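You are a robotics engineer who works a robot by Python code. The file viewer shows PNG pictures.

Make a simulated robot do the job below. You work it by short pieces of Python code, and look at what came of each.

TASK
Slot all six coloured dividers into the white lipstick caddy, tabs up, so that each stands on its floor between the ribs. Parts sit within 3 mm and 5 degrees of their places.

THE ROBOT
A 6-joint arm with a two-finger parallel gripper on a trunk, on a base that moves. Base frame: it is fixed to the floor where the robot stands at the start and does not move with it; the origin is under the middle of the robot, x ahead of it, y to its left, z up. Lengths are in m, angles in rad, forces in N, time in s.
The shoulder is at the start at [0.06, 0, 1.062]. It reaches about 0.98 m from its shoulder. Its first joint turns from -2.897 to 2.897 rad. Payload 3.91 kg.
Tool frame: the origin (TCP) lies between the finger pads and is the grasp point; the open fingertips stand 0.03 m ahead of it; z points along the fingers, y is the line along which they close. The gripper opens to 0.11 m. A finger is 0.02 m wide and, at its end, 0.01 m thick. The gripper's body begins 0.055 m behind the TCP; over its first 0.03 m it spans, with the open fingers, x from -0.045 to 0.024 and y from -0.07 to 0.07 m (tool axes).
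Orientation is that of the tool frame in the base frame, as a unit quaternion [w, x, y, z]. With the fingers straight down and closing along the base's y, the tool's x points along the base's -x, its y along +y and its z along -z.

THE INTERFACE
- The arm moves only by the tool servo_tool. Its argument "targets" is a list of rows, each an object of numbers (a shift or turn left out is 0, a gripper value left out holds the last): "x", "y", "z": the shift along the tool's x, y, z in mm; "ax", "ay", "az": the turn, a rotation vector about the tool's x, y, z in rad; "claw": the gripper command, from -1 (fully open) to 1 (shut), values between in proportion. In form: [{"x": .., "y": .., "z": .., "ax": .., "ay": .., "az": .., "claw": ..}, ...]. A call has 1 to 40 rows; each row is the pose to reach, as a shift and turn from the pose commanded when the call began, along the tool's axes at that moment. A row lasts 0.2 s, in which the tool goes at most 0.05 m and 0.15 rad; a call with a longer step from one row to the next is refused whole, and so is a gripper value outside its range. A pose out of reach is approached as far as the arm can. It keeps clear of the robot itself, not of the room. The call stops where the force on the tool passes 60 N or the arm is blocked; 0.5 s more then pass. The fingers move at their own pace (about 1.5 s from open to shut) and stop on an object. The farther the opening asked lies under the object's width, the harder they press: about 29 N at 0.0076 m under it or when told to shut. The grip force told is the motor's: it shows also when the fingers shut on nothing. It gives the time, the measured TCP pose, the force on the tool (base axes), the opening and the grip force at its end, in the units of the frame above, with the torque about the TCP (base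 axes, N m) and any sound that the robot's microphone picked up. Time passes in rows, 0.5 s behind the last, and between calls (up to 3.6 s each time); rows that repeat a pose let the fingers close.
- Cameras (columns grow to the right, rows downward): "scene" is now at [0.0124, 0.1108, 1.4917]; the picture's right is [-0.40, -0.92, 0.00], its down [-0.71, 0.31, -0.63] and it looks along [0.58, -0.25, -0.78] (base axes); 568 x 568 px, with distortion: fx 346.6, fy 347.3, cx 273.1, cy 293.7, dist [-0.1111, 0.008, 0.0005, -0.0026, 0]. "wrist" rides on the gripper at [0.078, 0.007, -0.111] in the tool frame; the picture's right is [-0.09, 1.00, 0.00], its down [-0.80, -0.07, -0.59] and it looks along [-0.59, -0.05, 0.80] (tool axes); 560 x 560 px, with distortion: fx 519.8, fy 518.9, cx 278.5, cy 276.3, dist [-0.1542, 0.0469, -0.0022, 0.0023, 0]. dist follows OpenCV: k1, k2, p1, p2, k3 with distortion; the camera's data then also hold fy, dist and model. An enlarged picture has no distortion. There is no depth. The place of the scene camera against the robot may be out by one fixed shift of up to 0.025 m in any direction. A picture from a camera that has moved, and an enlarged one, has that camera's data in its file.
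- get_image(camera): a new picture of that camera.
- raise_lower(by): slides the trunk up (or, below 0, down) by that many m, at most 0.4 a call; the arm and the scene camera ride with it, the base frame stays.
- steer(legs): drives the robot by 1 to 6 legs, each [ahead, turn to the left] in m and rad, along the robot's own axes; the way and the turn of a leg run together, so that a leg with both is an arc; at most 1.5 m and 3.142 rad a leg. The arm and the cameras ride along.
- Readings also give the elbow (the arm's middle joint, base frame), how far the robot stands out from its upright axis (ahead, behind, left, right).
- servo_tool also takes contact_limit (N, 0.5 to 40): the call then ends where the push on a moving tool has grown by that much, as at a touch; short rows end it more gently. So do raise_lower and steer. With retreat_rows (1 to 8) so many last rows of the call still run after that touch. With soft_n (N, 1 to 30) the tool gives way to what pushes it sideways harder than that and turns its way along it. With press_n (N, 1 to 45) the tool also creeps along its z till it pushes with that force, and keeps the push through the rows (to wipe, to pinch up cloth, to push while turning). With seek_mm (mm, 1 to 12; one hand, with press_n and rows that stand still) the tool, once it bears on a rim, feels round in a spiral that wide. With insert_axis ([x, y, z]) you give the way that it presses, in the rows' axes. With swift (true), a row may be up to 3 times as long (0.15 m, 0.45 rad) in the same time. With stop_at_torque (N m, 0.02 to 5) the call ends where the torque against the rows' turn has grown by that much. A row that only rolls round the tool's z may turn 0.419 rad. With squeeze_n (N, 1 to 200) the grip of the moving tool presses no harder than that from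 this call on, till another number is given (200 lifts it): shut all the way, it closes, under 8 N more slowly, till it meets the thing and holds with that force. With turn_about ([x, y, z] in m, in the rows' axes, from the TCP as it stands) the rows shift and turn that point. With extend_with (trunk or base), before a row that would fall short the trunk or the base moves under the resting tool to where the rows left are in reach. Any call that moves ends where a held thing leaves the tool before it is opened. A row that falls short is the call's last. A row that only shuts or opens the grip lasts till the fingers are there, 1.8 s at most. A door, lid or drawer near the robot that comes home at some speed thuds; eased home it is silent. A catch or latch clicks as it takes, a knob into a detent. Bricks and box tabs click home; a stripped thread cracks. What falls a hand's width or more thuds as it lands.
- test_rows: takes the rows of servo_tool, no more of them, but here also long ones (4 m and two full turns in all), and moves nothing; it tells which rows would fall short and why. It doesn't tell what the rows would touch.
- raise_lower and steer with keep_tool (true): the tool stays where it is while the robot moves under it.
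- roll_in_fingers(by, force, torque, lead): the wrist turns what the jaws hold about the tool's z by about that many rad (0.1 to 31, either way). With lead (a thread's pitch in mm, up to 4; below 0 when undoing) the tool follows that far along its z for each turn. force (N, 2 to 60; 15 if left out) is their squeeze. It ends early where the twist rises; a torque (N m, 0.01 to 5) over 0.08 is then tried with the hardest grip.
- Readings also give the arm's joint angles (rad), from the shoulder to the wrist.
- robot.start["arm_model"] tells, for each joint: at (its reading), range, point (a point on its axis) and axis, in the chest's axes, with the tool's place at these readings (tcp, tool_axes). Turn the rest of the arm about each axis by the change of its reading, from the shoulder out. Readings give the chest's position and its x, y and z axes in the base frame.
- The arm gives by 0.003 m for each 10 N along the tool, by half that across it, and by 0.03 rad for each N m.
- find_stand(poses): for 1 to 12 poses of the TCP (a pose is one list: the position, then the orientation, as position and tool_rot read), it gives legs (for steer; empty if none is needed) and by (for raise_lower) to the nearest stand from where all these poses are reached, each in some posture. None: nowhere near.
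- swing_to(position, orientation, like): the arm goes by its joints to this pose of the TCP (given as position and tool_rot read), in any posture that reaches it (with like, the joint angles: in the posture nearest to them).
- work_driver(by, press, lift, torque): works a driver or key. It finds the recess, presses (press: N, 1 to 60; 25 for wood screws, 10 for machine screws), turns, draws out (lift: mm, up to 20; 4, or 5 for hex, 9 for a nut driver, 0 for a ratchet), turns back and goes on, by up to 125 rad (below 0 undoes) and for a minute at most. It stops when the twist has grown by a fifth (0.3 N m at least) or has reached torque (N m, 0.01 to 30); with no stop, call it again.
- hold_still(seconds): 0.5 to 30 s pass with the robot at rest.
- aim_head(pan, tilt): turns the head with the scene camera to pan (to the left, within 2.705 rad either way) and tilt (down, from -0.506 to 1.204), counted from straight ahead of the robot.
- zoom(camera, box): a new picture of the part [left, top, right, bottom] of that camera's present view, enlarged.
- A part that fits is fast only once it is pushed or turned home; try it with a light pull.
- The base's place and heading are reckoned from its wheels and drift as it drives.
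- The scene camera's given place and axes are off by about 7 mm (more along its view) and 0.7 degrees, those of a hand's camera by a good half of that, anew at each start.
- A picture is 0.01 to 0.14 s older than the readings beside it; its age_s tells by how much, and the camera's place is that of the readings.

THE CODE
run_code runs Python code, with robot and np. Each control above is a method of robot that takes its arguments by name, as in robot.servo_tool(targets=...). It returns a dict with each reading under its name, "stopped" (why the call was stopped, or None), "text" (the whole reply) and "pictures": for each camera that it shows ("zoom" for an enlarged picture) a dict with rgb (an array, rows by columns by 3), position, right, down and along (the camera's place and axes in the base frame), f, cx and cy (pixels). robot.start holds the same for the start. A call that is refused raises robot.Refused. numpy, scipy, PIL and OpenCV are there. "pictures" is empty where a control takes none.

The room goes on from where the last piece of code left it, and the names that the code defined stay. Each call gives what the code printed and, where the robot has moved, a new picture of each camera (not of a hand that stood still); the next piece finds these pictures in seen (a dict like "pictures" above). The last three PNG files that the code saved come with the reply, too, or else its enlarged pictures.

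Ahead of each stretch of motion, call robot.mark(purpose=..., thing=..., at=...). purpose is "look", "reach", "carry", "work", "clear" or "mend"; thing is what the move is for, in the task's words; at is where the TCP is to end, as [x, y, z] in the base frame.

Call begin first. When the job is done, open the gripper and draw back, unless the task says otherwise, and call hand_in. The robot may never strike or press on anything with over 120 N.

Request:
begin()

```text
The code runs in /workdir/runs/start0.
t: 0.0
position: [0.2743, -0.3827, 1.0631]
tool_rot: [0.0, 0.0, 1.0, -0.001]
ft_force: [-0.6, 0.6, 1.1]
wrist_torque: [0.04, 0.01, 0.03]
opening: 0.1101
grasp_force: 0.0
joint angles: [1.059, 0.194, 0.0, 1.986, 0.0, 0.963, -1.059]
elbow: [0.1141, -0.0977, 1.4464]
trunk travel left (down, up): [-0.487, 0.123]
robot x, y, heading: [-0.0018, -0.0028, 0.002]
stands out: [0.33, 0.26, 0.263, 0.453]
chest position: [0.0007, 0.0004, 1.0619]
chest axes: [[1.0, 0.0, 0.0], [0.0, 1.0, 0.0], [0.0, 0.0, 1.0]]
head pan, tilt: [-0.415, 0.888]
at 0 s; pictures: scene, wrist
```

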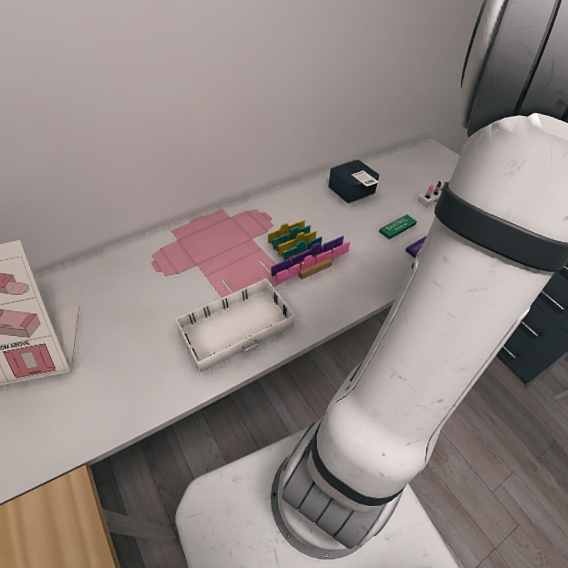

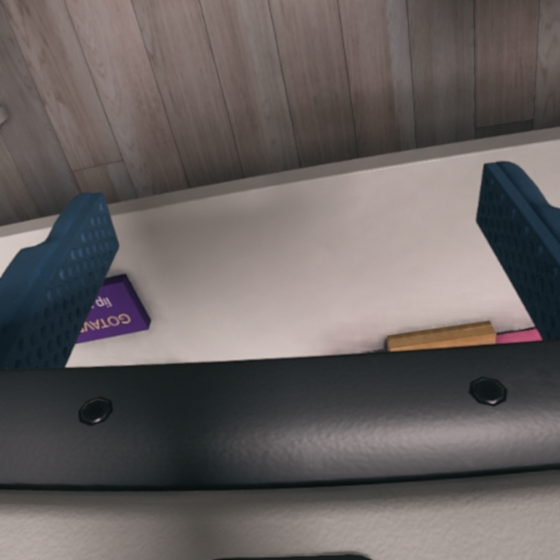

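```python
import cv2, json
from PIL import Image
print(robot.start.keys())
print(robot.start['arm_model'])
for k,p in robot.start['pictures'].items():
    print(k,{a:b for a,b in p.items() if a!='rgb'})
z1=robot.zoom(camera='scene',box=[165,255,305,395])
z2=robot.zoom(camera='scene',box=[255,200,355,300])
print(z1['text'])
for z in (z1,z2):
    p=z['pictures']['zoom']; print(p['rgb'].shape,{a:b for a,b in p.items() if a!='rgb'})
```

```text
dict_keys(['stopped', 'text', 't', 'position', 'tool_rot', 'ft_force', 'wrist_torque', 'opening', 'grasp_force', 'joint angles', 'elbow', 'trunk travel left (down, up)', 'robot x, y, heading', 'stands out', 'chest position', 'chest axes', 'head pan, tilt', 'pictures', 'arm_model'])
{'at': [1.05959, 0.19303, 0.0, 1.98566, 0.0, 0.9629, -1.05941], 'range': [[-2.86234, 2.86234], [-1.46608, 2.05949], [0.0, 0.0], [0.03491, 2.56563], [-2.86234, 2.86234], [-2.00713, 2.00713], [-3.00197, 3.00197]], 'point': [[0.06, 0.0, -0.1598], [0.06, 0.0, 0.0002], [0.0712, -0.0201, 0.1179], [0.1157, -0.0992, 0.3855], [0.1738, -0.2028, 0.3489], [0.2748, -0.383, 0.2052], [0.2748, -0.383, 0.1352]], 'axis': [[0.0, 0.0, -1.0], [0.8721, 0.4893, 0.0], [0.0, 0.0, 0.0], [0.8721, 0.4893, 0.0], [0.4017, -0.7159, -0.5711], [0.8721, 0.4893, -0.0001], [0.0, -0.0001, -1.0]], 'slides': [False, False, False, False, False, False, False], 'tcp': [0.2748, -0.383, 0.0002], 'tool_axes': [[-1.0, 0.0, 0.0], [0.0, 1.0, -0.0001], [0.0, -0.0001, -1.0]]}
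scene {'position': array([0.0124, 0.1108, 1.4917]), 'right': array([-0.4035, -0.915 ,  0.    ]), 'down': array([-0.7103,  0.3132, -0.6304]), 'along': array([ 0.5768, -0.2544, -0.7762]), 'f': 346.6, 'cx': 273.1, 'cy': 293.7, 'fy': 347.3, 'dist': array([-0.1111,  0.008 ,  0.0005, -0.0026,  0.    ]), 'model': 'radial', 'age_s': 0.028}
wrist {'position': array([ 0.1957, -0.3776,  1.1714]), 'right': array([8.87e-02, 9.96e-01, 2.00e-04]), 'down': array([ 0.8007, -0.0714,  0.5947]), 'along': array([ 0.5924, -0.0525, -0.8039]), 'f': 519.8, 'cx': 278.5, 'cy': 276.3, 'fy': 518.9, 'dist': array([-0.1542,  0.0469, -0.0022,  0.0023,  0.    ]), 'model': 'radial', 'age_s': 0.038}
3.99 times; it has an f, cx and cy of its own
(568, 568, 3) {'position': array([0.0124, 0.1108, 1.4917]), 'right': array([-0.4035, -0.915 ,  0.    ]), 'down': array([-0.7103,  0.3132, -0.6304]), 'along': array([ 0.5768, -0.2544, -0.7762]), 'f': 1383.9, 'cx': 439.0, 'cy': 156.3, 'age_s': 0.028}
(568, 568, 3) {'position': array([0.0124, 0.1108, 1.4917]), 'right': array([-0.4035, -0.915 ,  0.    ]), 'down': array([-0.7103,  0.3132, -0.6304]), 'along': array([ 0.5768, -0.2544, -0.7762]), 'f': 1937.6, 'cx': 101.9, 'cy': 531.7, 'age_s': 0.028}
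at 0 s; pictures: 002_zoom.png, 003_zoom.png
```

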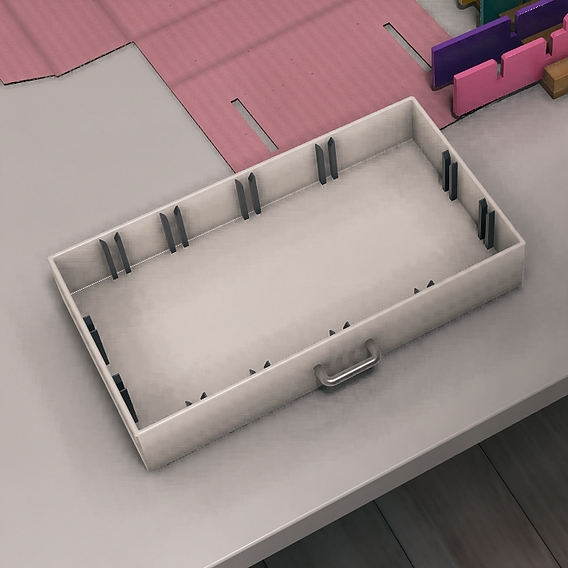

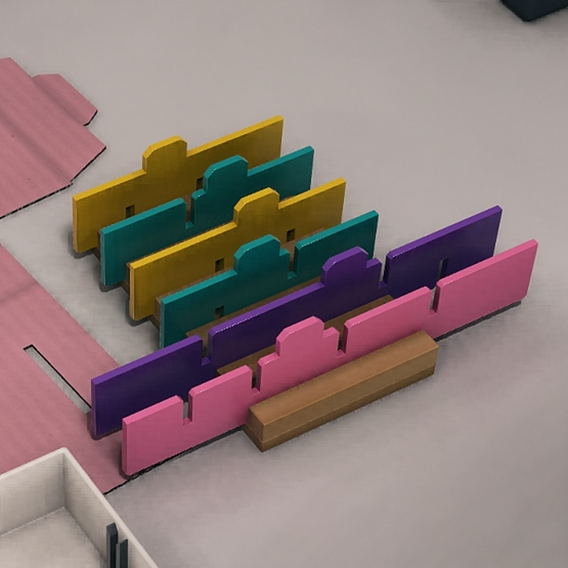

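```python
Z={}
def zoom(cam,box,name=None):
    r=robot.zoom(camera=cam,box=box); p=r['pictures']['zoom']
    if name: Z[name]=p
    return p
def save(p,name,s=2):
    a=p['rgb'] if isinstance(p,dict) else p
    im=Image.fromarray(np.asarray(a).astype(np.uint8))
    im=im.resize((int(im.width*s),int(im.height*s)),Image.BICUBIC); im.save(name)
Z['caddy0']=z1['pictures']['zoom']; Z['rack0']=z2['pictures']['zoom']
p=zoom('scene',[262,212,330,280],'rack_short'); save(p,'a.png'); print(p['f'])
p=zoom('scene',[265,222,355,312],'rack_long'); save(p,'b.png'); print(p['f'])
p=zoom('scene',[0,240,150,390],'sign'); save(p,'c.png',1.5)
```

```text
2863.1
2159.4
at 0 s; pictures: a.png, b.png, c.png
```

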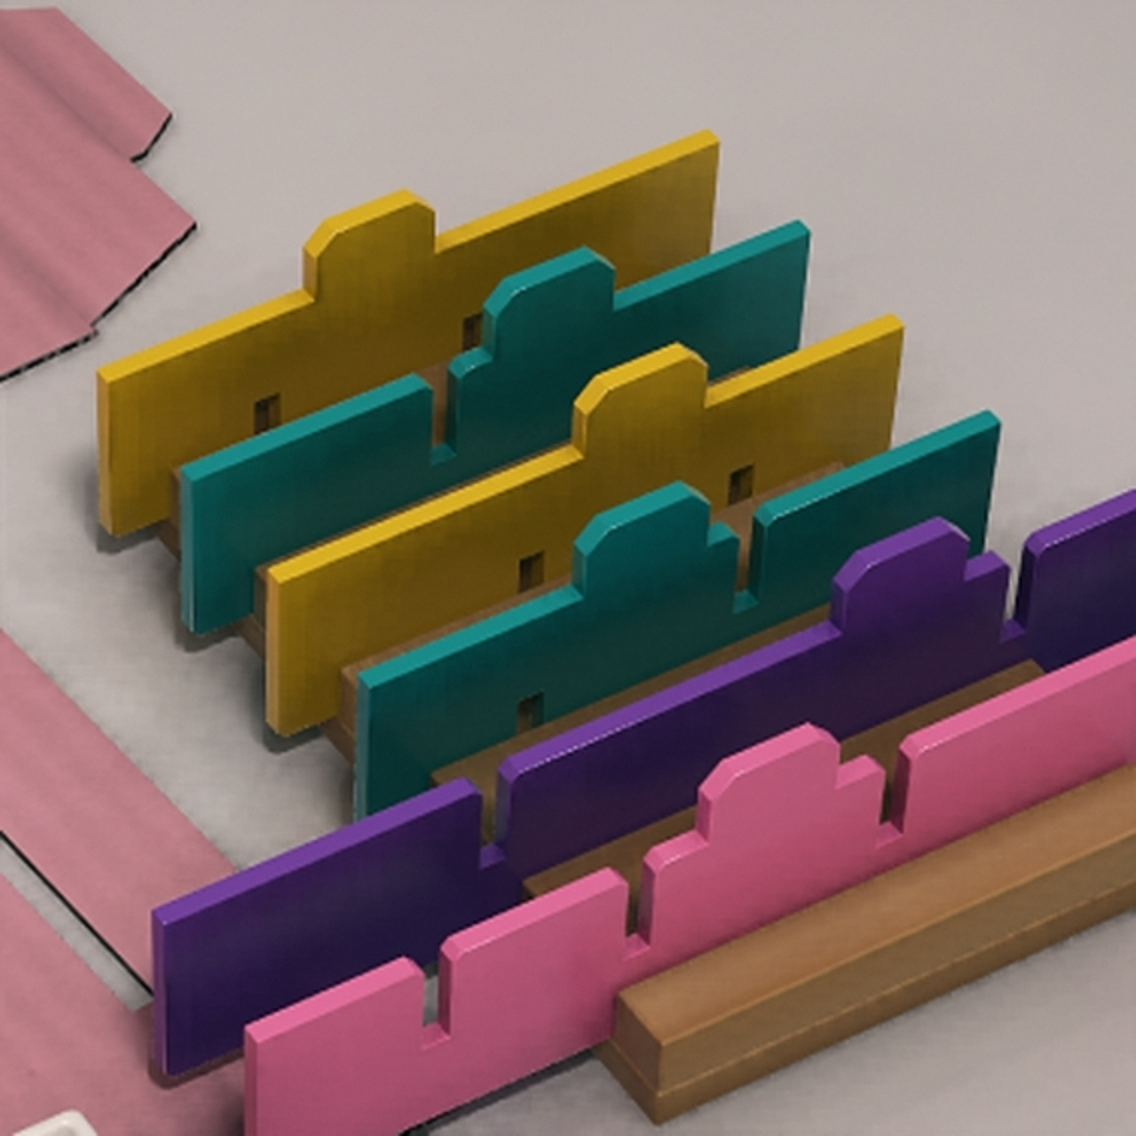

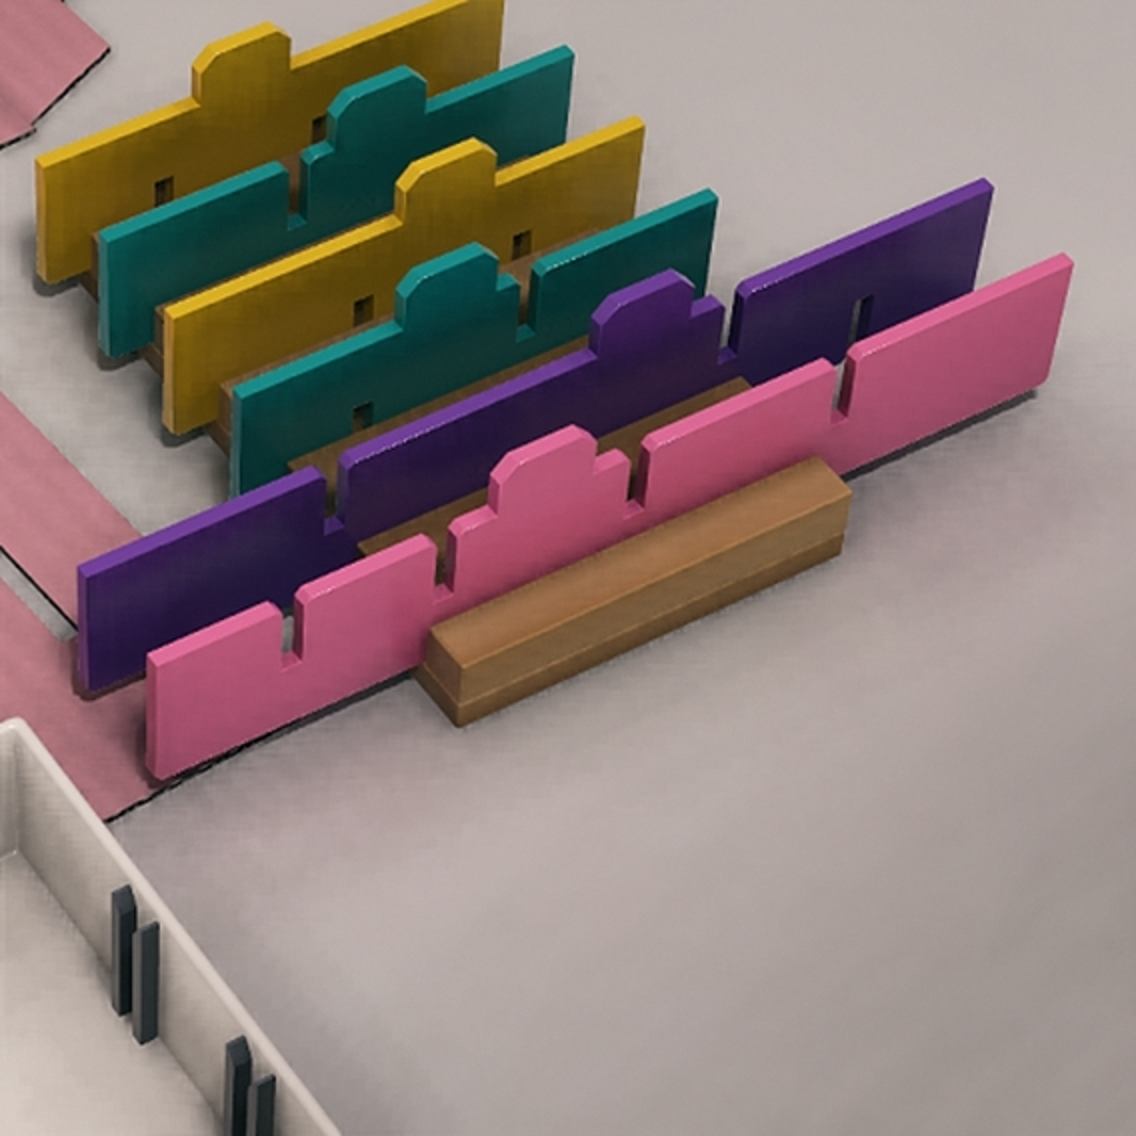

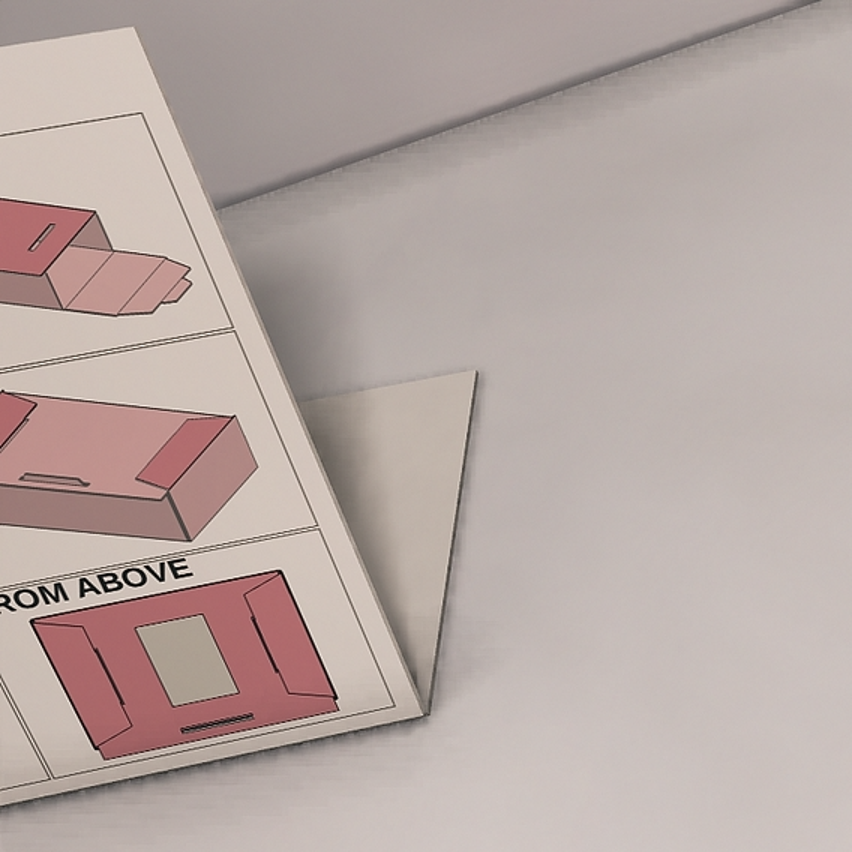

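```python
p=zoom('wrist',[370,260,550,440],'w0_block'); save(p,'a.png'); print(p['f'])
p=zoom('scene',[170,295,250,375],'cad_l'); save(p,'b.png'); print(p['f'])
p=zoom('scene',[222,270,302,350],'cad_r'); save(p,'c.png'); print(p['f'])
```

```text
1493.4
2418.7
2451.8
at 0 s; pictures: a.png, b.png, c.png
```

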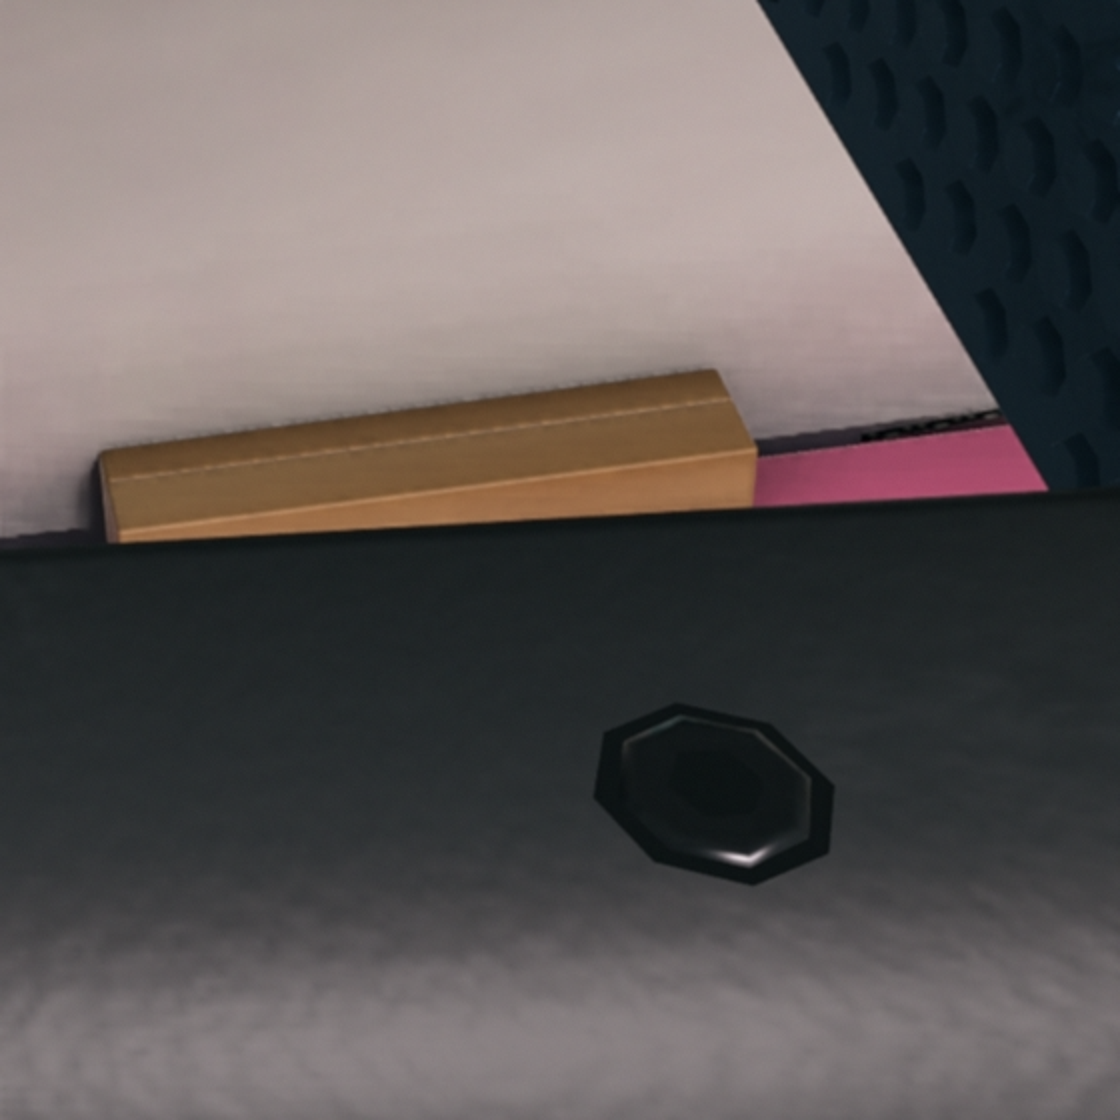

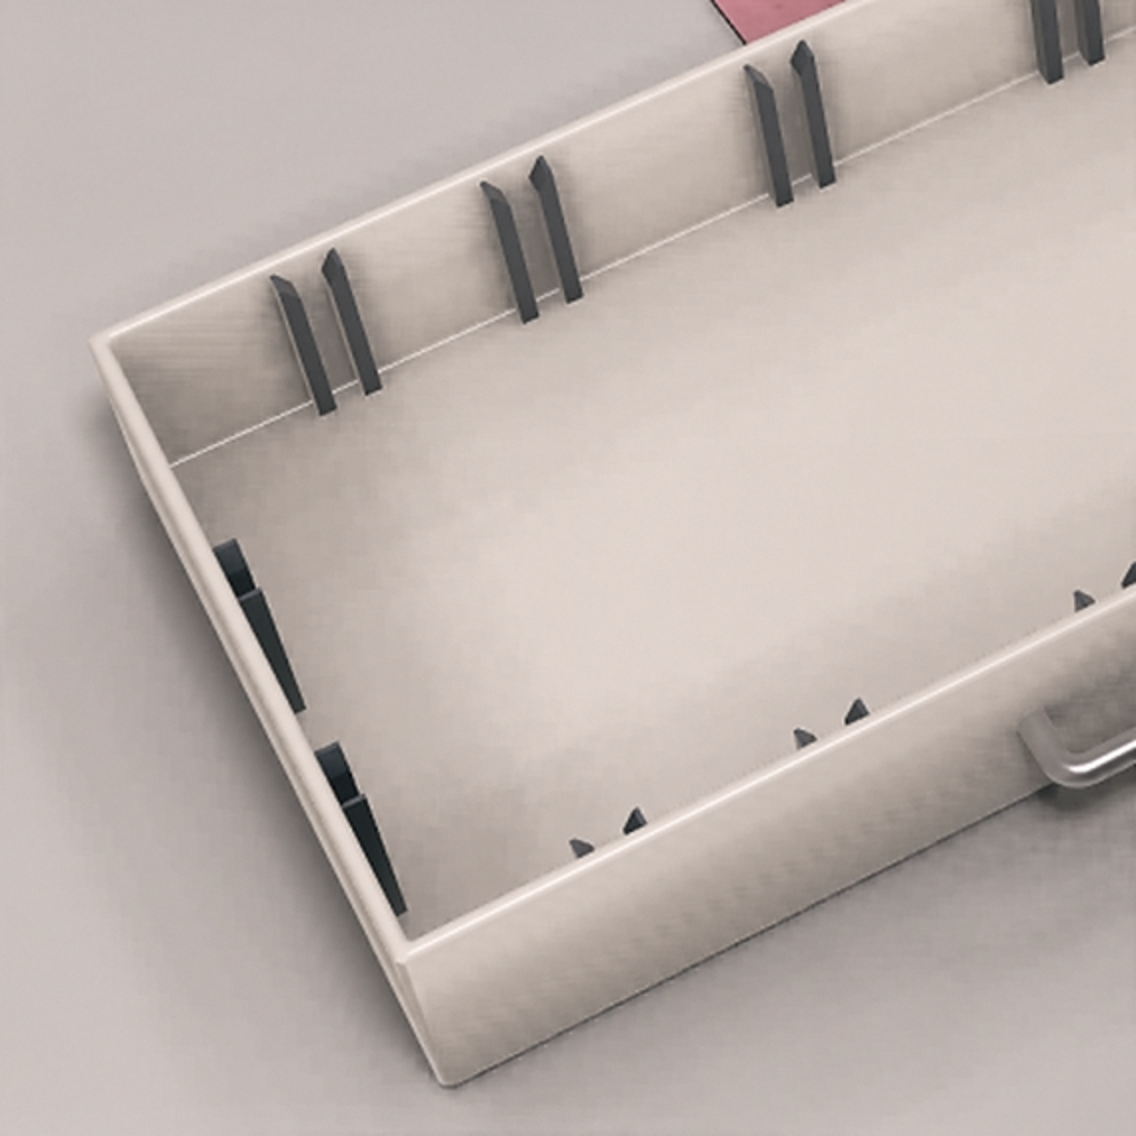

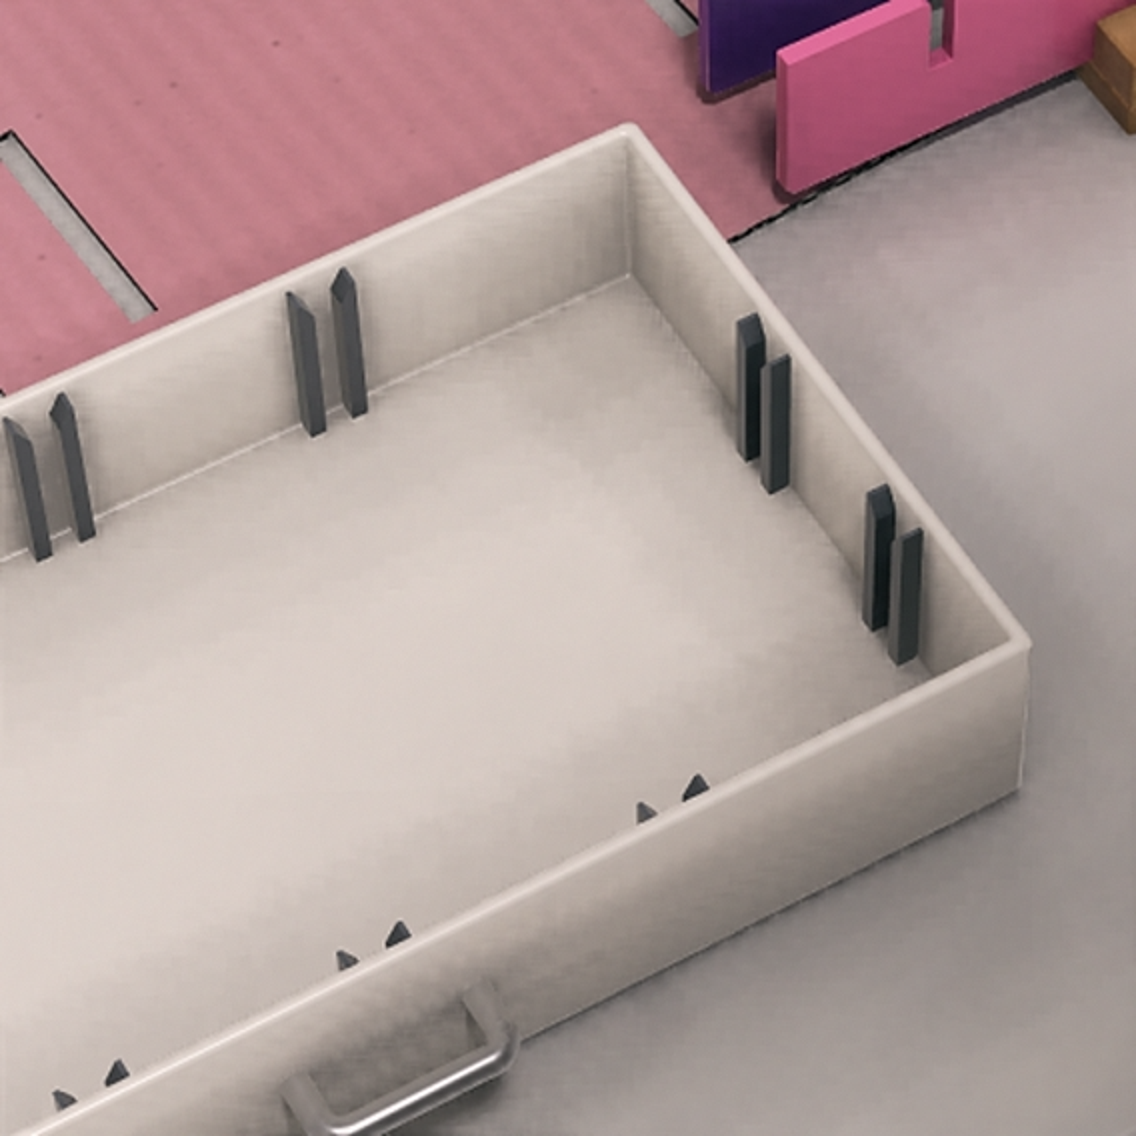

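```python
np.set_printoptions(precision=4,suppress=True,linewidth=160)
def ray(p,u,v,s=2):
    # u,v in picture enlarged s times
    u=(u+0.5)/s-0.5; v=(v+0.5)/s-0.5
    if 'dist' in p:
        K=np.array([[p['f'],0,p['cx']],[0,p['fy'],p['cy']],[0,0,1.]])
        x,y=cv2.undistortPointsIter(np.array([[[u,v]]],float),K,np.array(p['dist'],float),None,None,(3,50,1e-9))[0,0]
    else:
        x=(u-p['cx'])/p['f']; y=(v-p['cy'])/p['f']
    d=np.array(p['along'])+x*np.array(p['right'])+y*np.array(p['down'])
    return np.array(p['position'],float),d/np.linalg.norm(d)
def tri(rs):
    A=np.zeros((3,3));b=np.zeros(3)
    for o,d in rs:
        M=np.eye(3)-np.outer(d,d);A+=M;b+=M@o
    X=np.linalg.solve(A,b)
    return X,[np.linalg.norm(np.cross(X-o,d)) for o,d in rs]
def atz(p,u,v,z,s=2):
    o,d=ray(p,u,v,s); return o+d*(z-o[2])/d[2]
for a,b in [((457,727),(716,369)),((464,668),(756,448)),((851,490),(119,530)),((840,552),(104,451))]:
    print(tri([ray(Z['rack_long'],*a),ray(Z['w0_block'],*b)]))
for zt in (0.74,0.76,0.78,0.8):
    print(zt,np.linalg.norm(atz(Z['rack_long'],457,727,zt)-atz(Z['rack_long'],840,552,zt)),np.linalg.norm(atz(Z['w0_block'],716,369,zt)-atz(Z['w0_block'],104,451,zt)))
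```

```text
(array([ 0.5379, -0.2035,  0.8036]), [np.float64(8.07981363216193e-05), np.float64(8.079813632161924e-05)])
(array([ 0.5376, -0.2036,  0.8227]), [np.float64(1.8759143959099596e-05), np.float64(1.8759143958871426e-05)])
(array([ 0.5492, -0.3034,  0.822 ]), [np.float64(0.0012174151163169165), np.float64(0.0012174151163166249)])
(array([ 0.5482, -0.3028,  0.8042]), [np.float64(0.0010353509078291705), np.float64(0.0010353509078290977)])
0.74 0.1102200218413618 0.11685299787316851
0.76 0.10728746838010442 0.11143561271446804
0.78 0.10435491491884684 0.10601822755576765
0.8 0.10142236145758936 0.10060084239706722
at 0 s; pictures: none, as the robot has not moved
```

```python
zt=0.804
def vert(p,bot,top,zb):
    B=atz(p,*bot,zb); o,d=ray(p,*top)
    X,e=tri([(o,d),(B,np.array([0,0,1.]))]); return B,X[2]-zb,e[0]
print('caddy near left',vert(Z['cad_l'],(447,1090),(402,962),zt))
print('caddy near right',vert(Z['cad_r'],(1021,792),(1032,643),zt))
print('pink left',vert(Z['rack_long'],(158,782),(157,662),zt+0.006))
print('pink right',vert(Z['rack_long'],(1047,385),(1074,263),zt+0.006))
print('yellow left',vert(Z['rack_short'],(111,540),(108,380),zt+0.006))
H=0.046
for n,p,uv in [('NL','cad_l',(402,962)),('FL','cad_l',(90,340)),('NR','cad_r',(1032,643)),('FR','cad_r',(632,120))]:
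    print(n,atz(Z[p],*uv,zt+H))
```

```text
caddy near left (array([0.3852, 0.1171, 0.804 ]), np.float64(0.04166182180003897), np.float64(5.613456659519374e-05))
caddy near right (array([ 0.4133, -0.1202,  0.804 ]), np.float64(0.04298210021286819), np.float64(0.0001179041168565163))
pink left (array([ 0.5446, -0.1367,  0.81  ]), np.float64(0.03704283892411142), np.float64(0.0002890836455587497))
pink right (array([ 0.5714, -0.3686,  0.81  ]), np.float64(0.03677769737721004), np.float64(0.00017171860359509463))
yellow left (array([ 0.6922, -0.1751,  0.81  ]), np.float64(0.036382670763562386), np.float64(7.257564585456826e-05))
NL [0.3827 0.117  0.85  ]
FL [0.5108 0.1322 0.85  ]
NR [ 0.4115 -0.1189  0.85  ]
FR [ 0.5406 -0.1042  0.85  ]
at 0 s; pictures: none, as the robot has not moved
```

```python
H=0.0423
c={n:atz(Z[p],*uv,zt+H) for n,p,uv in [('NL','cad_l',(402,962)),('FL','cad_l',(90,340)),('NR','cad_r',(1032,643)),('FR','cad_r',(632,120))]}
C0=np.mean(list(c.values()),0); eu=(c['NL']+c['FL']-c['NR']-c['FR'])/2; Lc=np.linalg.norm(eu); eu/=Lc; ev=np.array([eu[1],-eu[0],0])
print(C0,Lc,np.degrees(np.arctan2(ev[1],ev[0])))
def loc(X,O=C0,eu=eu,ev=ev): d=X-O; return np.array([d@eu,d@ev,X[2]-zt])*1000
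for n in c: print(n,loc(c[n]))
print('far rib feet')
for p,uv in [('cad_l',(329,413)),('cad_l',(375,393)),('cad_l',(531,321)),('cad_l',(575,301)),('cad_l',(786,205)),('cad_l',(828,186)),('cad_r',(319,435)),('cad_r',(360,417))]:
    print(loc(atz(Z[p],*uv,zt+0.003)))
print('right rib feet')
for uv in [(742,456),(747,461),(767,487),(772,494),(868,625),(873,631),(895,658),(900,665)]:
    print(loc(atz(Z['cad_r'],*uv,zt+0.003)))
print('floor corner',loc(atz(Z['cad_r'],632,275,zt+0.003)))
ztop=zt+0.006+0.037
def prof(p,a,b,pts,name):
    A=atz(p,*a,ztop);B=atz(p,*b,ztop);M=(A+B)/2;e=(A-B);L=np.linalg.norm(e);e/=L;n=np.array([e[1],-e[0],0])
    print(name,M,'L',L,'yaw',np.degrees(np.arctan2(n[1],n[0])))
    for k,uv in pts.items():
        o,d=ray(p,*uv);X=o+d*((M-o)@n)/(d@n); print('   ',k,round((X-M)@e*1000,1),round((X[2]-ztop)*1000,1))
prof(Z['rack_long'],(157,662),(1074,263),dict(s1a=(282,668),s1b=(302,659),s2a=(434,601),s2b=(453,592),s3a=(625,516),s3b=(644,508),s4a=(831,424),s4b=(849,416),tabL=(500,513),tabR=(596,471),tabtopL=(515,463),tabtopR=(583,433)),'pink')
prof(Z['rack_long'],(88,576),(994,187),dict(s1a=(325,535),s1b=(345,526),s2a=(718,365),s2b=(737,356),b1a=(856,301),b1b=(874,294),tabL=(599,357),tabR=(692,316),tabtopL=(615,305),tabtopR=(682,277)),'purple')
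prof(Z['rack_short'],(370,686),(1001,421),dict(s1a=(733,613),s1b=(758,602),b1a=(518,702),b1b=(543,691),tabL=(584,596),tabR=(709,544)),'teal1')
prof(Z['rack_short'],(279,583),(904,324),dict(b2a=(729,474),b2b=(753,464),b1a=(519,561),b1b=(544,550),tabL=(584,457),tabR=(707,406)),'yellow1')
prof(Z['rack_short'],(192,479),(810,230),dict(s1a=(431,465),s1b=(455,455),tabL=(494,358),tabR=(615,309)),'teal2')
prof(Z['rack_short'],(108,380),(719,139),dict(b1a=(255,402),b1b=(280,392),b2a=(463,320),tabL=(315,299),tabR=(436,251)),'yellow2')
```

```text
[0.464  0.0059 0.8463] 0.23926803246959033 7.069291010514964
NL [119.9588 -64.8518  42.3   ]
FL [119.3092  64.8518  42.3   ]
NR [-118.9947  -65.3126   42.3   ]
FR [-120.2734   65.3126   42.3   ]
far rib feet
[87.3855 60.1017  3.    ]
[79.0605 59.9051  3.    ]
[50.0746 60.0375  3.    ]
[41.8057 60.0156  3.    ]
[ 1.4001 59.9264  3.    ]
[-6.7825 59.8868  3.    ]
[-52.3104  59.8012   3.    ]
[-60.4546  59.6528   3.    ]
right rib feet
[-114.1648   17.3611    3.    ]
[-114.3481   15.9545    3.    ]
[-114.3928    9.2167    3.    ]
[-114.3469    7.4469    3.    ]
[-113.8641  -25.1643    3.    ]
[-113.9313  -26.6786    3.    ]
[-114.1586  -33.4142    3.    ]
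[-114.1142  -35.0896    3.    ]
floor corner [-118.3976   63.2474    3.    ]
pink [ 0.5581 -0.2522  0.847 ] L 0.23348010208291656 yaw 6.517654376356365
    s1a 86.4 -18.7
    s1b 81.5 -18.6
    s2a 48.8 -18.7
    s2b 44.1 -18.5
    s3a 0.3 -18.4
    s3b -4.7 -18.5
    s4a -54.0 -17.9
    s4b -58.8 -17.9
    tabL 33.8 -0.1
    tabR 9.7 -0.0
    tabtopL 31.3 13.3
    tabtopR 14.4 13.5
purple [ 0.5861 -0.2491  0.847 ] L 0.23368992278292472 yaw 6.760184050345466
    s1a 58.4 -18.7
    s1b 53.4 -18.6
    s2a -44.2 -19.0
    s2b -49.3 -18.7
    b1a -81.7 -17.7
    b1b -86.7 -17.9
    tabL -10.3 -0.1
    tabR -34.6 0.2
    tabtopL -12.9 13.7
    tabtopR -30.3 13.6
teal1 [ 0.6145 -0.2457  0.847 ] L 0.12418426303772291 yaw 6.791146149205239
    s1a -9.7 -18.6
    s1b -14.8 -18.6
    b1a 32.9 -18.1
    b1b 28.0 -18.0
    tabL 21.2 0.0
    tabR -3.3 -0.1
yellow1 [ 0.6425 -0.2424  0.847 ] L 0.12453699001945473 yaw 7.014046850857205
    b2a -27.9 -18.1
    b2b -32.9 -18.1
    b1a 14.7 -17.8
    b1b 9.7 -17.7
    tabL 2.8 -0.1
    tabR -21.9 -0.1
teal2 [ 0.6708 -0.2393  0.847 ] L 0.12419870260297024 yaw 6.871634641219408
    s1a 14.5 -18.8
    s1b 9.7 -18.7
    tabL 2.7 -0.2
    tabR -21.8 -0.1
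yellow2 [ 0.699  -0.2362  0.847 ] L 0.12404093958990228 yaw 6.881425504345618
    b1a 32.9 -18.0
    b1b 27.8 -18.0
    b2a -9.6 -18.2
    tabL 21.1 -0.1
    tabR -3.3 -0.1
at 0 s; pictures: none, as the robot has not moved
```

```python
from scipy.spatial.transform import Rotation as Rot
from scipy.optimize import least_squares
from scipy.ndimage import map_coordinates, gaussian_filter
import time, os
def mosaic(cam,box,nx,ny,F=None):
    l,t,r,b=box; w=max((r-l)/nx,(b-t)/ny)*1.12
    w=min(w,r-l,b-t) if (nx==1 or ny==1) else w
    xs=np.linspace(l,r-w,nx); ys=np.linspace(t,b-w,ny); ts=[]
    for y in ys:
        for x in xs:
            ts.append(robot.zoom(camera=cam,box=[float(x),float(y),float(x+w),float(y+w)])['pictures']['zoom'])
    F=F or float(np.mean([p['f'] for p in ts])); n=ts[0]['rgb'].shape[0]
    x0=min(-p['cx']/p['f'] for p in ts); x1=max((n-1-p['cx'])/p['f'] for p in ts)
    y0=min(-p['cy']/p['f'] for p in ts); y1=max((n-1-p['cy'])/p['f'] for p in ts)
    W=int((x1-x0)*F); Hh=int((y1-y0)*F); cx=-x0*F; cy=-y0*F
    acc=np.zeros((Hh,W,3),np.float32); ws=np.zeros((Hh,W),np.float32)
    e=np.minimum(np.arange(n),np.arange(n)[::-1]).clip(0,25).astype(np.float32); wt=np.outer(e,e)
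    for p in ts:
        s=F/p['f']; M=np.array([[s,0,cx-s*p['cx']],[0,s,cy-s*p['cy']]])
        ww=cv2.warpAffine(wt,M,(W,Hh)); acc+=cv2.warpAffine(np.asarray(p['rgb']).astype(np.float32),M,(W,Hh),flags=cv2.INTER_CUBIC,borderMode=cv2.BORDER_REPLICATE)*ww[...,None]; ws+=ww
    out={k:np.array(ts[0][k],float) for k in ('position','right','down','along')}
    out.update(rgb=(acc/np.maximum(ws,1e-6)[...,None]).clip(0,255).astype(np.uint8),f=F,cx=cx,cy=cy,valid=ws>1,cam=cam)
    return out
V={}
t0=time.time()
V['w0']=mosaic('wrist',[0,0,560,380],3,2); V['w0']['read']=robot.start
print(time.time()-t0,V['w0']['rgb'].shape,V['w0']['f'])
V['s0']=mosaic('scene',[165,205,365,385],2,2); 
p=zoom('wrist',[0,180,190,370],'fL0'); q=zoom('wrist',[370,150,560,340],'fR0')
save(p,'a.png'); save(q,'b.png'); save(V['s0'],'c.png',1)
print(time.time()-t0)
```

```text
5.770605564117432 (1013, 1491, 3) 1274.25
11.214353084564209
at 0 s; pictures: a.png, b.png, c.png
```

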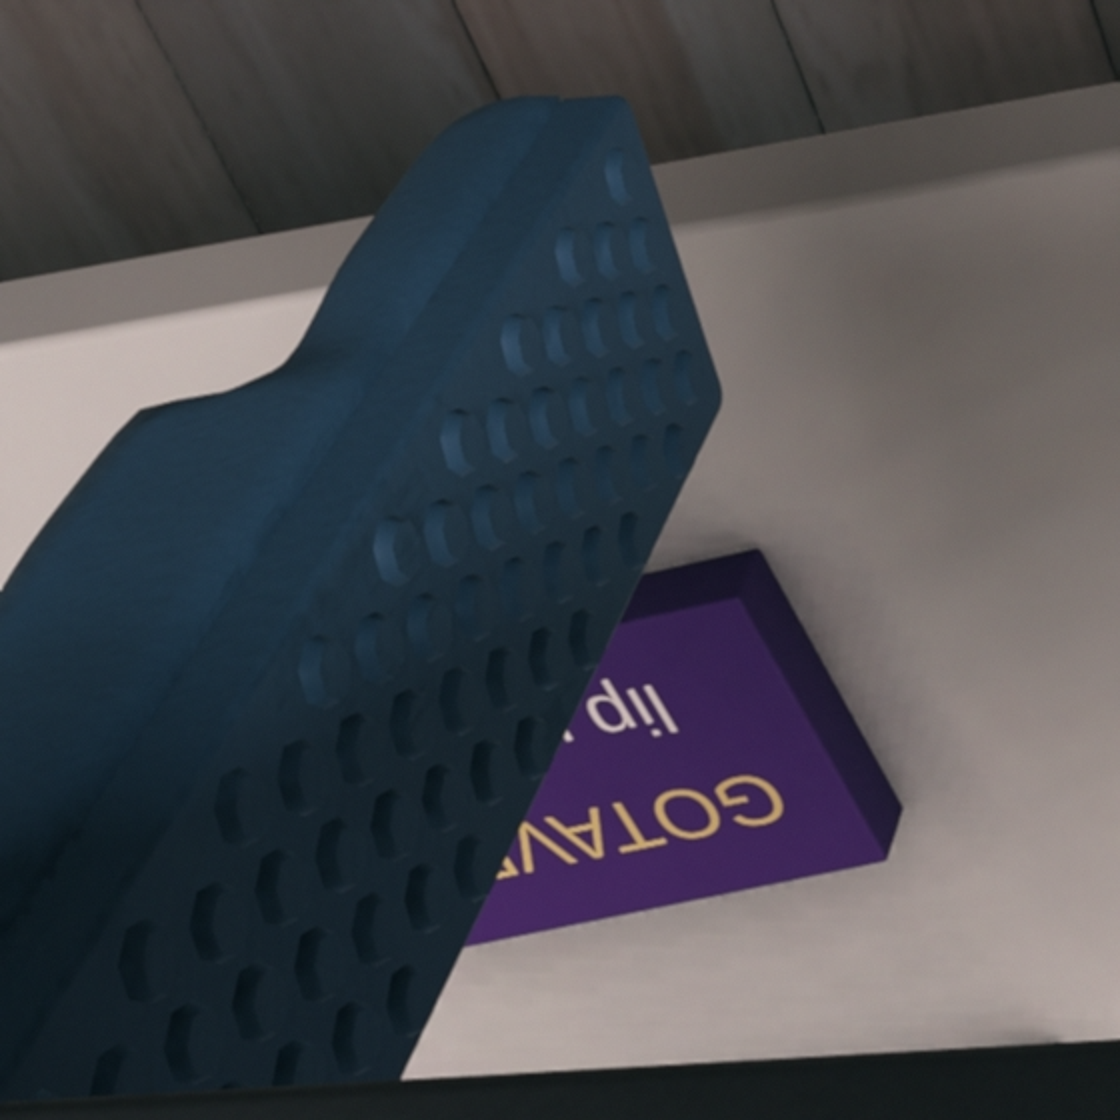

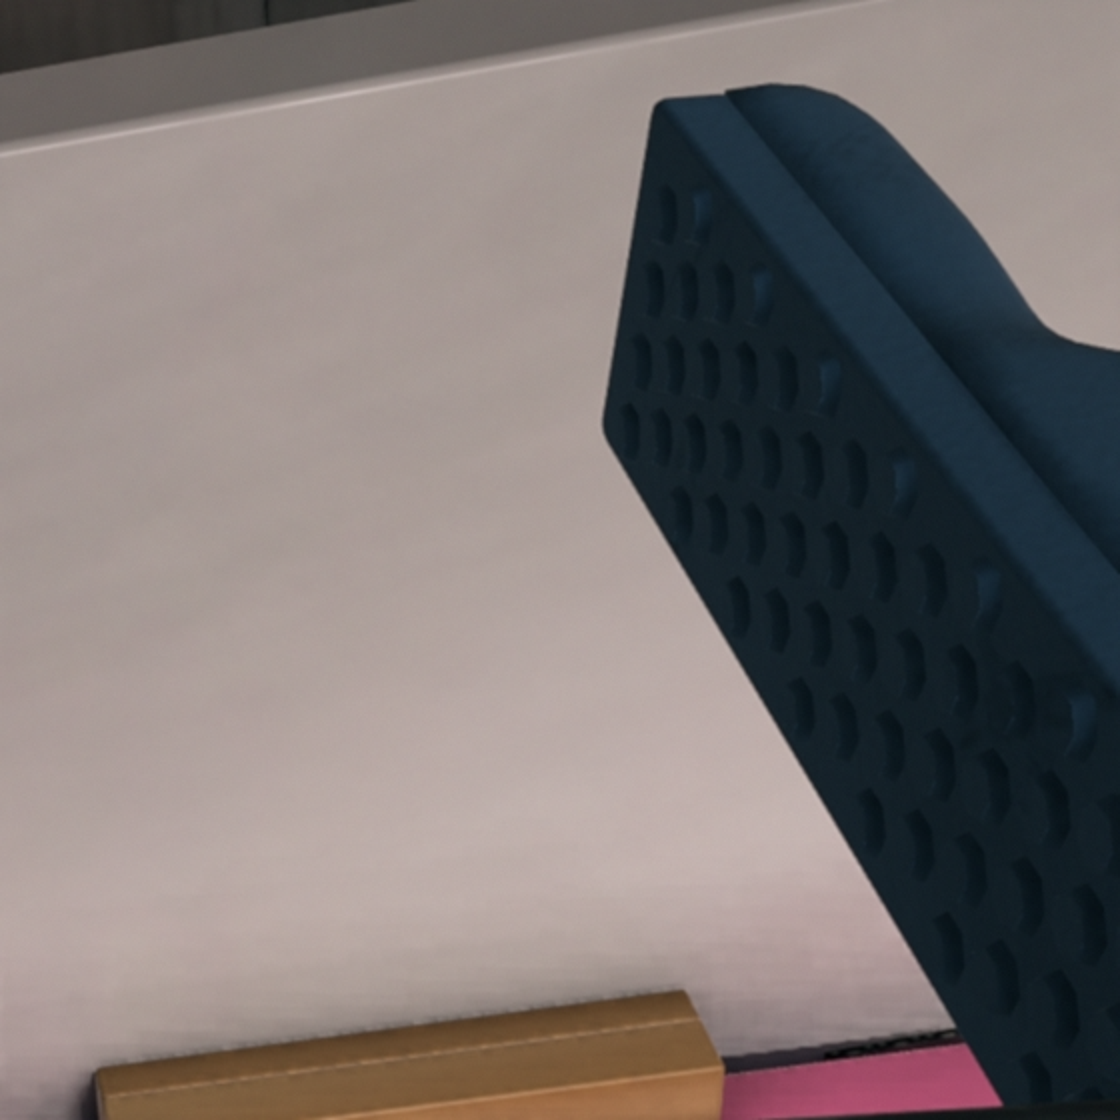

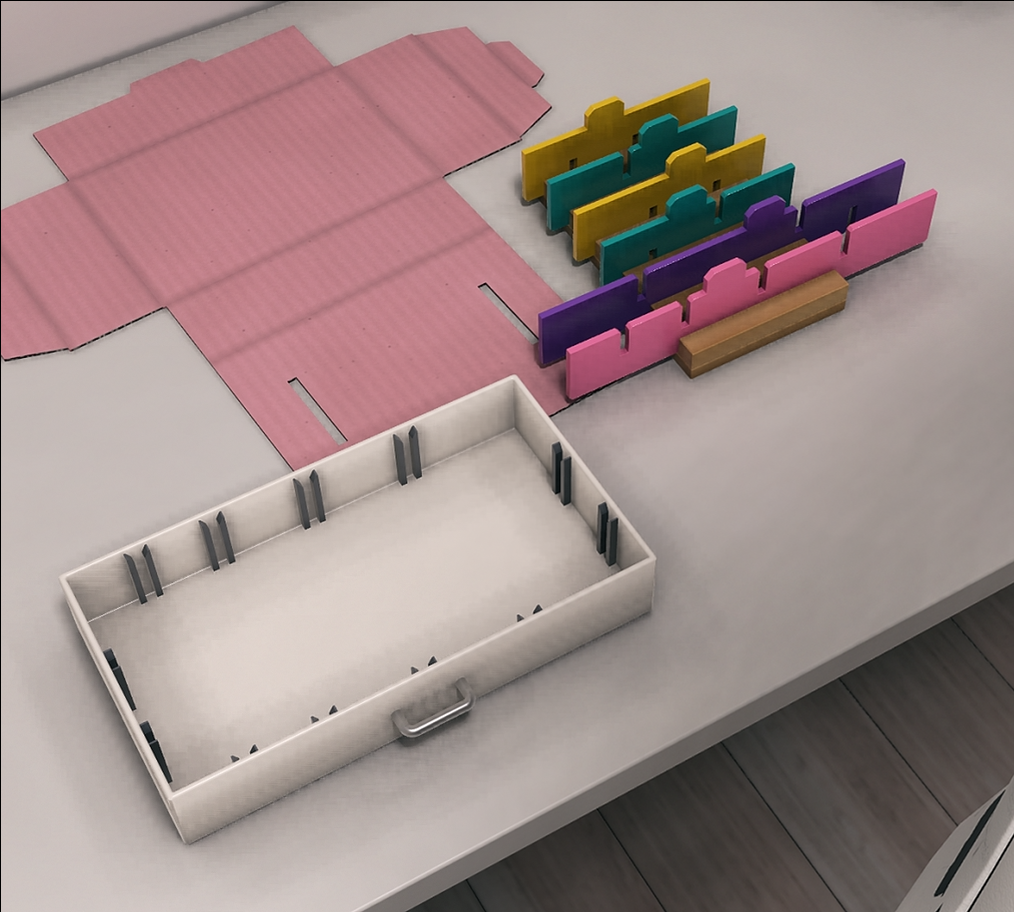

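```python
AM=robot.start['arm_model']
def q2R(q): return Rot.from_quat([q[1],q[2],q[3],q[0]]).as_matrix()
def fk(r):
    q=np.array(r['joint angles'])-np.array(AM['at']); P=np.array(AM['tcp']); R=np.array(AM['tool_axes']).T
    for i in range(6,-1,-1):
        a=np.array(AM['axis'][i]); 
        if np.linalg.norm(a)<.5: continue
        Q=Rot.from_rotvec(a/np.linalg.norm(a)*q[i]).as_matrix(); o=np.array(AM['point'][i]); P=o+Q@(P-o); R=Q@R
    Rc=np.array(r['chest axes']).T
    return np.array(r['chest position'])+Rc@P,Rc@R
print({k:v for k,v in robot.start.items() if k not in('pictures','text','arm_model')})
P0=np.array([0.2748,-0.383,1.0622]); R0=np.diag([-1.,1,-1])
def toolpt(p,uv,ax,val,P=P0,R=R0):
    o,d=ray(p,*uv); o=R.T@(o-P); d=R.T@d; return (o+d*(val-o[ax])/d[ax])*1000
print(toolpt(Z['fL0'],(625,98),1,-0.055),toolpt(Z['fL0'],(723,398),1,-0.055),toolpt(Z['fL0'],(400,1078),1,-0.055))
print(toolpt(Z['fR0'],(654,99),1,0.055),toolpt(Z['fR0'],(602,432),1,0.055),toolpt(Z['fR0'],(1002,1103),1,0.055))
print([toolpt(Z['fL0'],uv,0,0.008) for uv in [(430,150),(340,270),(290,360),(140,410),(0,590)]])
def Rdown(h):
    h=np.radians(h); x=np.array([np.cos(h),np.sin(h),0]); z=np.array([0,0,-1.]); return np.column_stack([x,np.cross(z,x),z])
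CMD=dict(P=P0.copy(),R=R0.copy(),claw=-1.0)
def claw_for(w): return float(np.clip(1-2*w/0.11,-1,1))
def rows_for(poses):
    rows=[]
    for P,R,cl in poses:
        d=CMD['R'].T@(P-CMD['P'])*1000; rv=Rot.from_matrix(CMD['R'].T@R).as_rotvec()
        row=dict(x=d[0],y=d[1],z=d[2],ax=rv[0],ay=rv[1],az=rv[2])
        if cl is not None: row['claw']=cl
        rows.append({k:round(float(v),5) for k,v in row.items()})
    return rows
def sm(s): s=np.clip(s,0,1); return s*s*(3-2*s)
def bez(pts,n=400):
    from math import comb
    pts=np.array(pts); k=len(pts)-1; t=np.linspace(0,1,n)[:,None]
    return sum(comb(k,i)*t**i*(1-t)**(k-i)*pts[i] for i in range(k+1))
def plan(curve,R1,n,claw=None,turn=(0,1),grip=(0,1),R0_=None):
    R0_=CMD['R'] if R0_ is None else R0_
    s=np.r_[0,np.cumsum(np.linalg.norm(np.diff(curve,axis=0),axis=1))]; s/=s[-1]
    rv=Rot.from_matrix(R0_.T@R1).as_rotvec(); out=[]
    for i in range(1,n+1):
        t=i/n; a=sm(t); P=np.array([np.interp(a,s,curve[:,k]) for k in range(3)])
        R=R0_@Rot.from_rotvec(rv*sm((t-turn[0])/(turn[1]-turn[0]))).as_matrix()
        cl=None if claw is None else CMD['claw']+(claw-CMD['claw'])*float(np.clip((t-grip[0])/(grip[1]-grip[0]),0,1))
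        out.append((P,R,cl))
    return out
def steps(poses):
    Ps=[CMD['P']]+[p[0] for p in poses]; Rs=[CMD['R']]+[p[1] for p in poses]
    return max(np.linalg.norm(a-b) for a,b in zip(Ps,Ps[1:])),max(Rot.from_matrix(a.T@b).magnitude() for a,b in zip(Rs,Rs[1:]))
yaw=6.85; e=np.array([-np.sin(np.radians(yaw)),np.cos(np.radians(yaw)),0]); nn=np.array([e[1],-e[0],0])
tab=np.array([0.5581,-0.2522,0])+e*0.0218+nn*0.002; print(tab)
T=np.array([tab[0],tab[1],0.945])
poses=plan(bez([CMD['P'],[T[0],T[1],1.03],T]),Rdown(270+yaw),19,claw=claw_for(0.02),grip=(0.1,0.8))
print(steps(poses)); print(robot.test_rows(targets=rows_for(poses))['text'])
for P,h in [((0.70,-0.215,0.865),97),((0.675,-0.25,0.865),277),((0.43,0.025,0.86),277),((0.445,0.09,0.86),187),((0.445,0.09,0.94),187)]:
    print(robot.test_rows(targets=rows_for([(np.array(P),Rdown(h),None)]))['text'])
```

```text
{'stopped': None, 't': 0.0, 'position': [0.2743, -0.3827, 1.0631], 'tool_rot': [0.0, 0.0, 1.0, -0.001], 'ft_force': [-0.6, 0.6, 1.1], 'wrist_torque': [0.04, 0.01, 0.03], 'opening': 0.1101, 'grasp_force': 0.0, 'joint angles': [1.059, 0.194, 0.0, 1.986, 0.0, 0.963, -1.059], 'elbow': [0.1141, -0.0977, 1.4464], 'trunk travel left (down, up)': [-0.487, 0.123], 'robot x, y, heading': [-0.0018, -0.0028, 0.002], 'stands out': [0.33, 0.26, 0.263, 0.453], 'chest position': [0.0007, 0.0004, 1.0619], 'chest axes': [[1.0, 0.0, 0.0], [0.0, 1.0, 0.0], [0.0, 0.0, 1.0]], 'head pan, tilt': [-0.415, 0.888]}
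[ 11.7167 -55.      32.2045] [ -8.1403 -55.      32.2008] [ -7.3136 -55.     -23.1977]
[18.5124 55.     17.3595] [ 0.473  55.     17.0945] [ -0.1689  55.     -31.2636]
[array([  8.    , -68.4102,  35.3134]), array([  8.    , -68.7708,  21.9316]), array([  8.    , -68.0425,  12.8674]), array([  8.    , -74.2978,   9.0952]), array([  8.    , -74.5106,  -5.8025])]
[ 0.5575 -0.2303  0.    ]
(np.float64(0.028399961276214143), 0.13332557178613064)
every row is in reach
every row is in reach
every row is in reach
every row is in reach
every row is in reach
every row is in reach
at 0 s; pictures: scene, wrist
```

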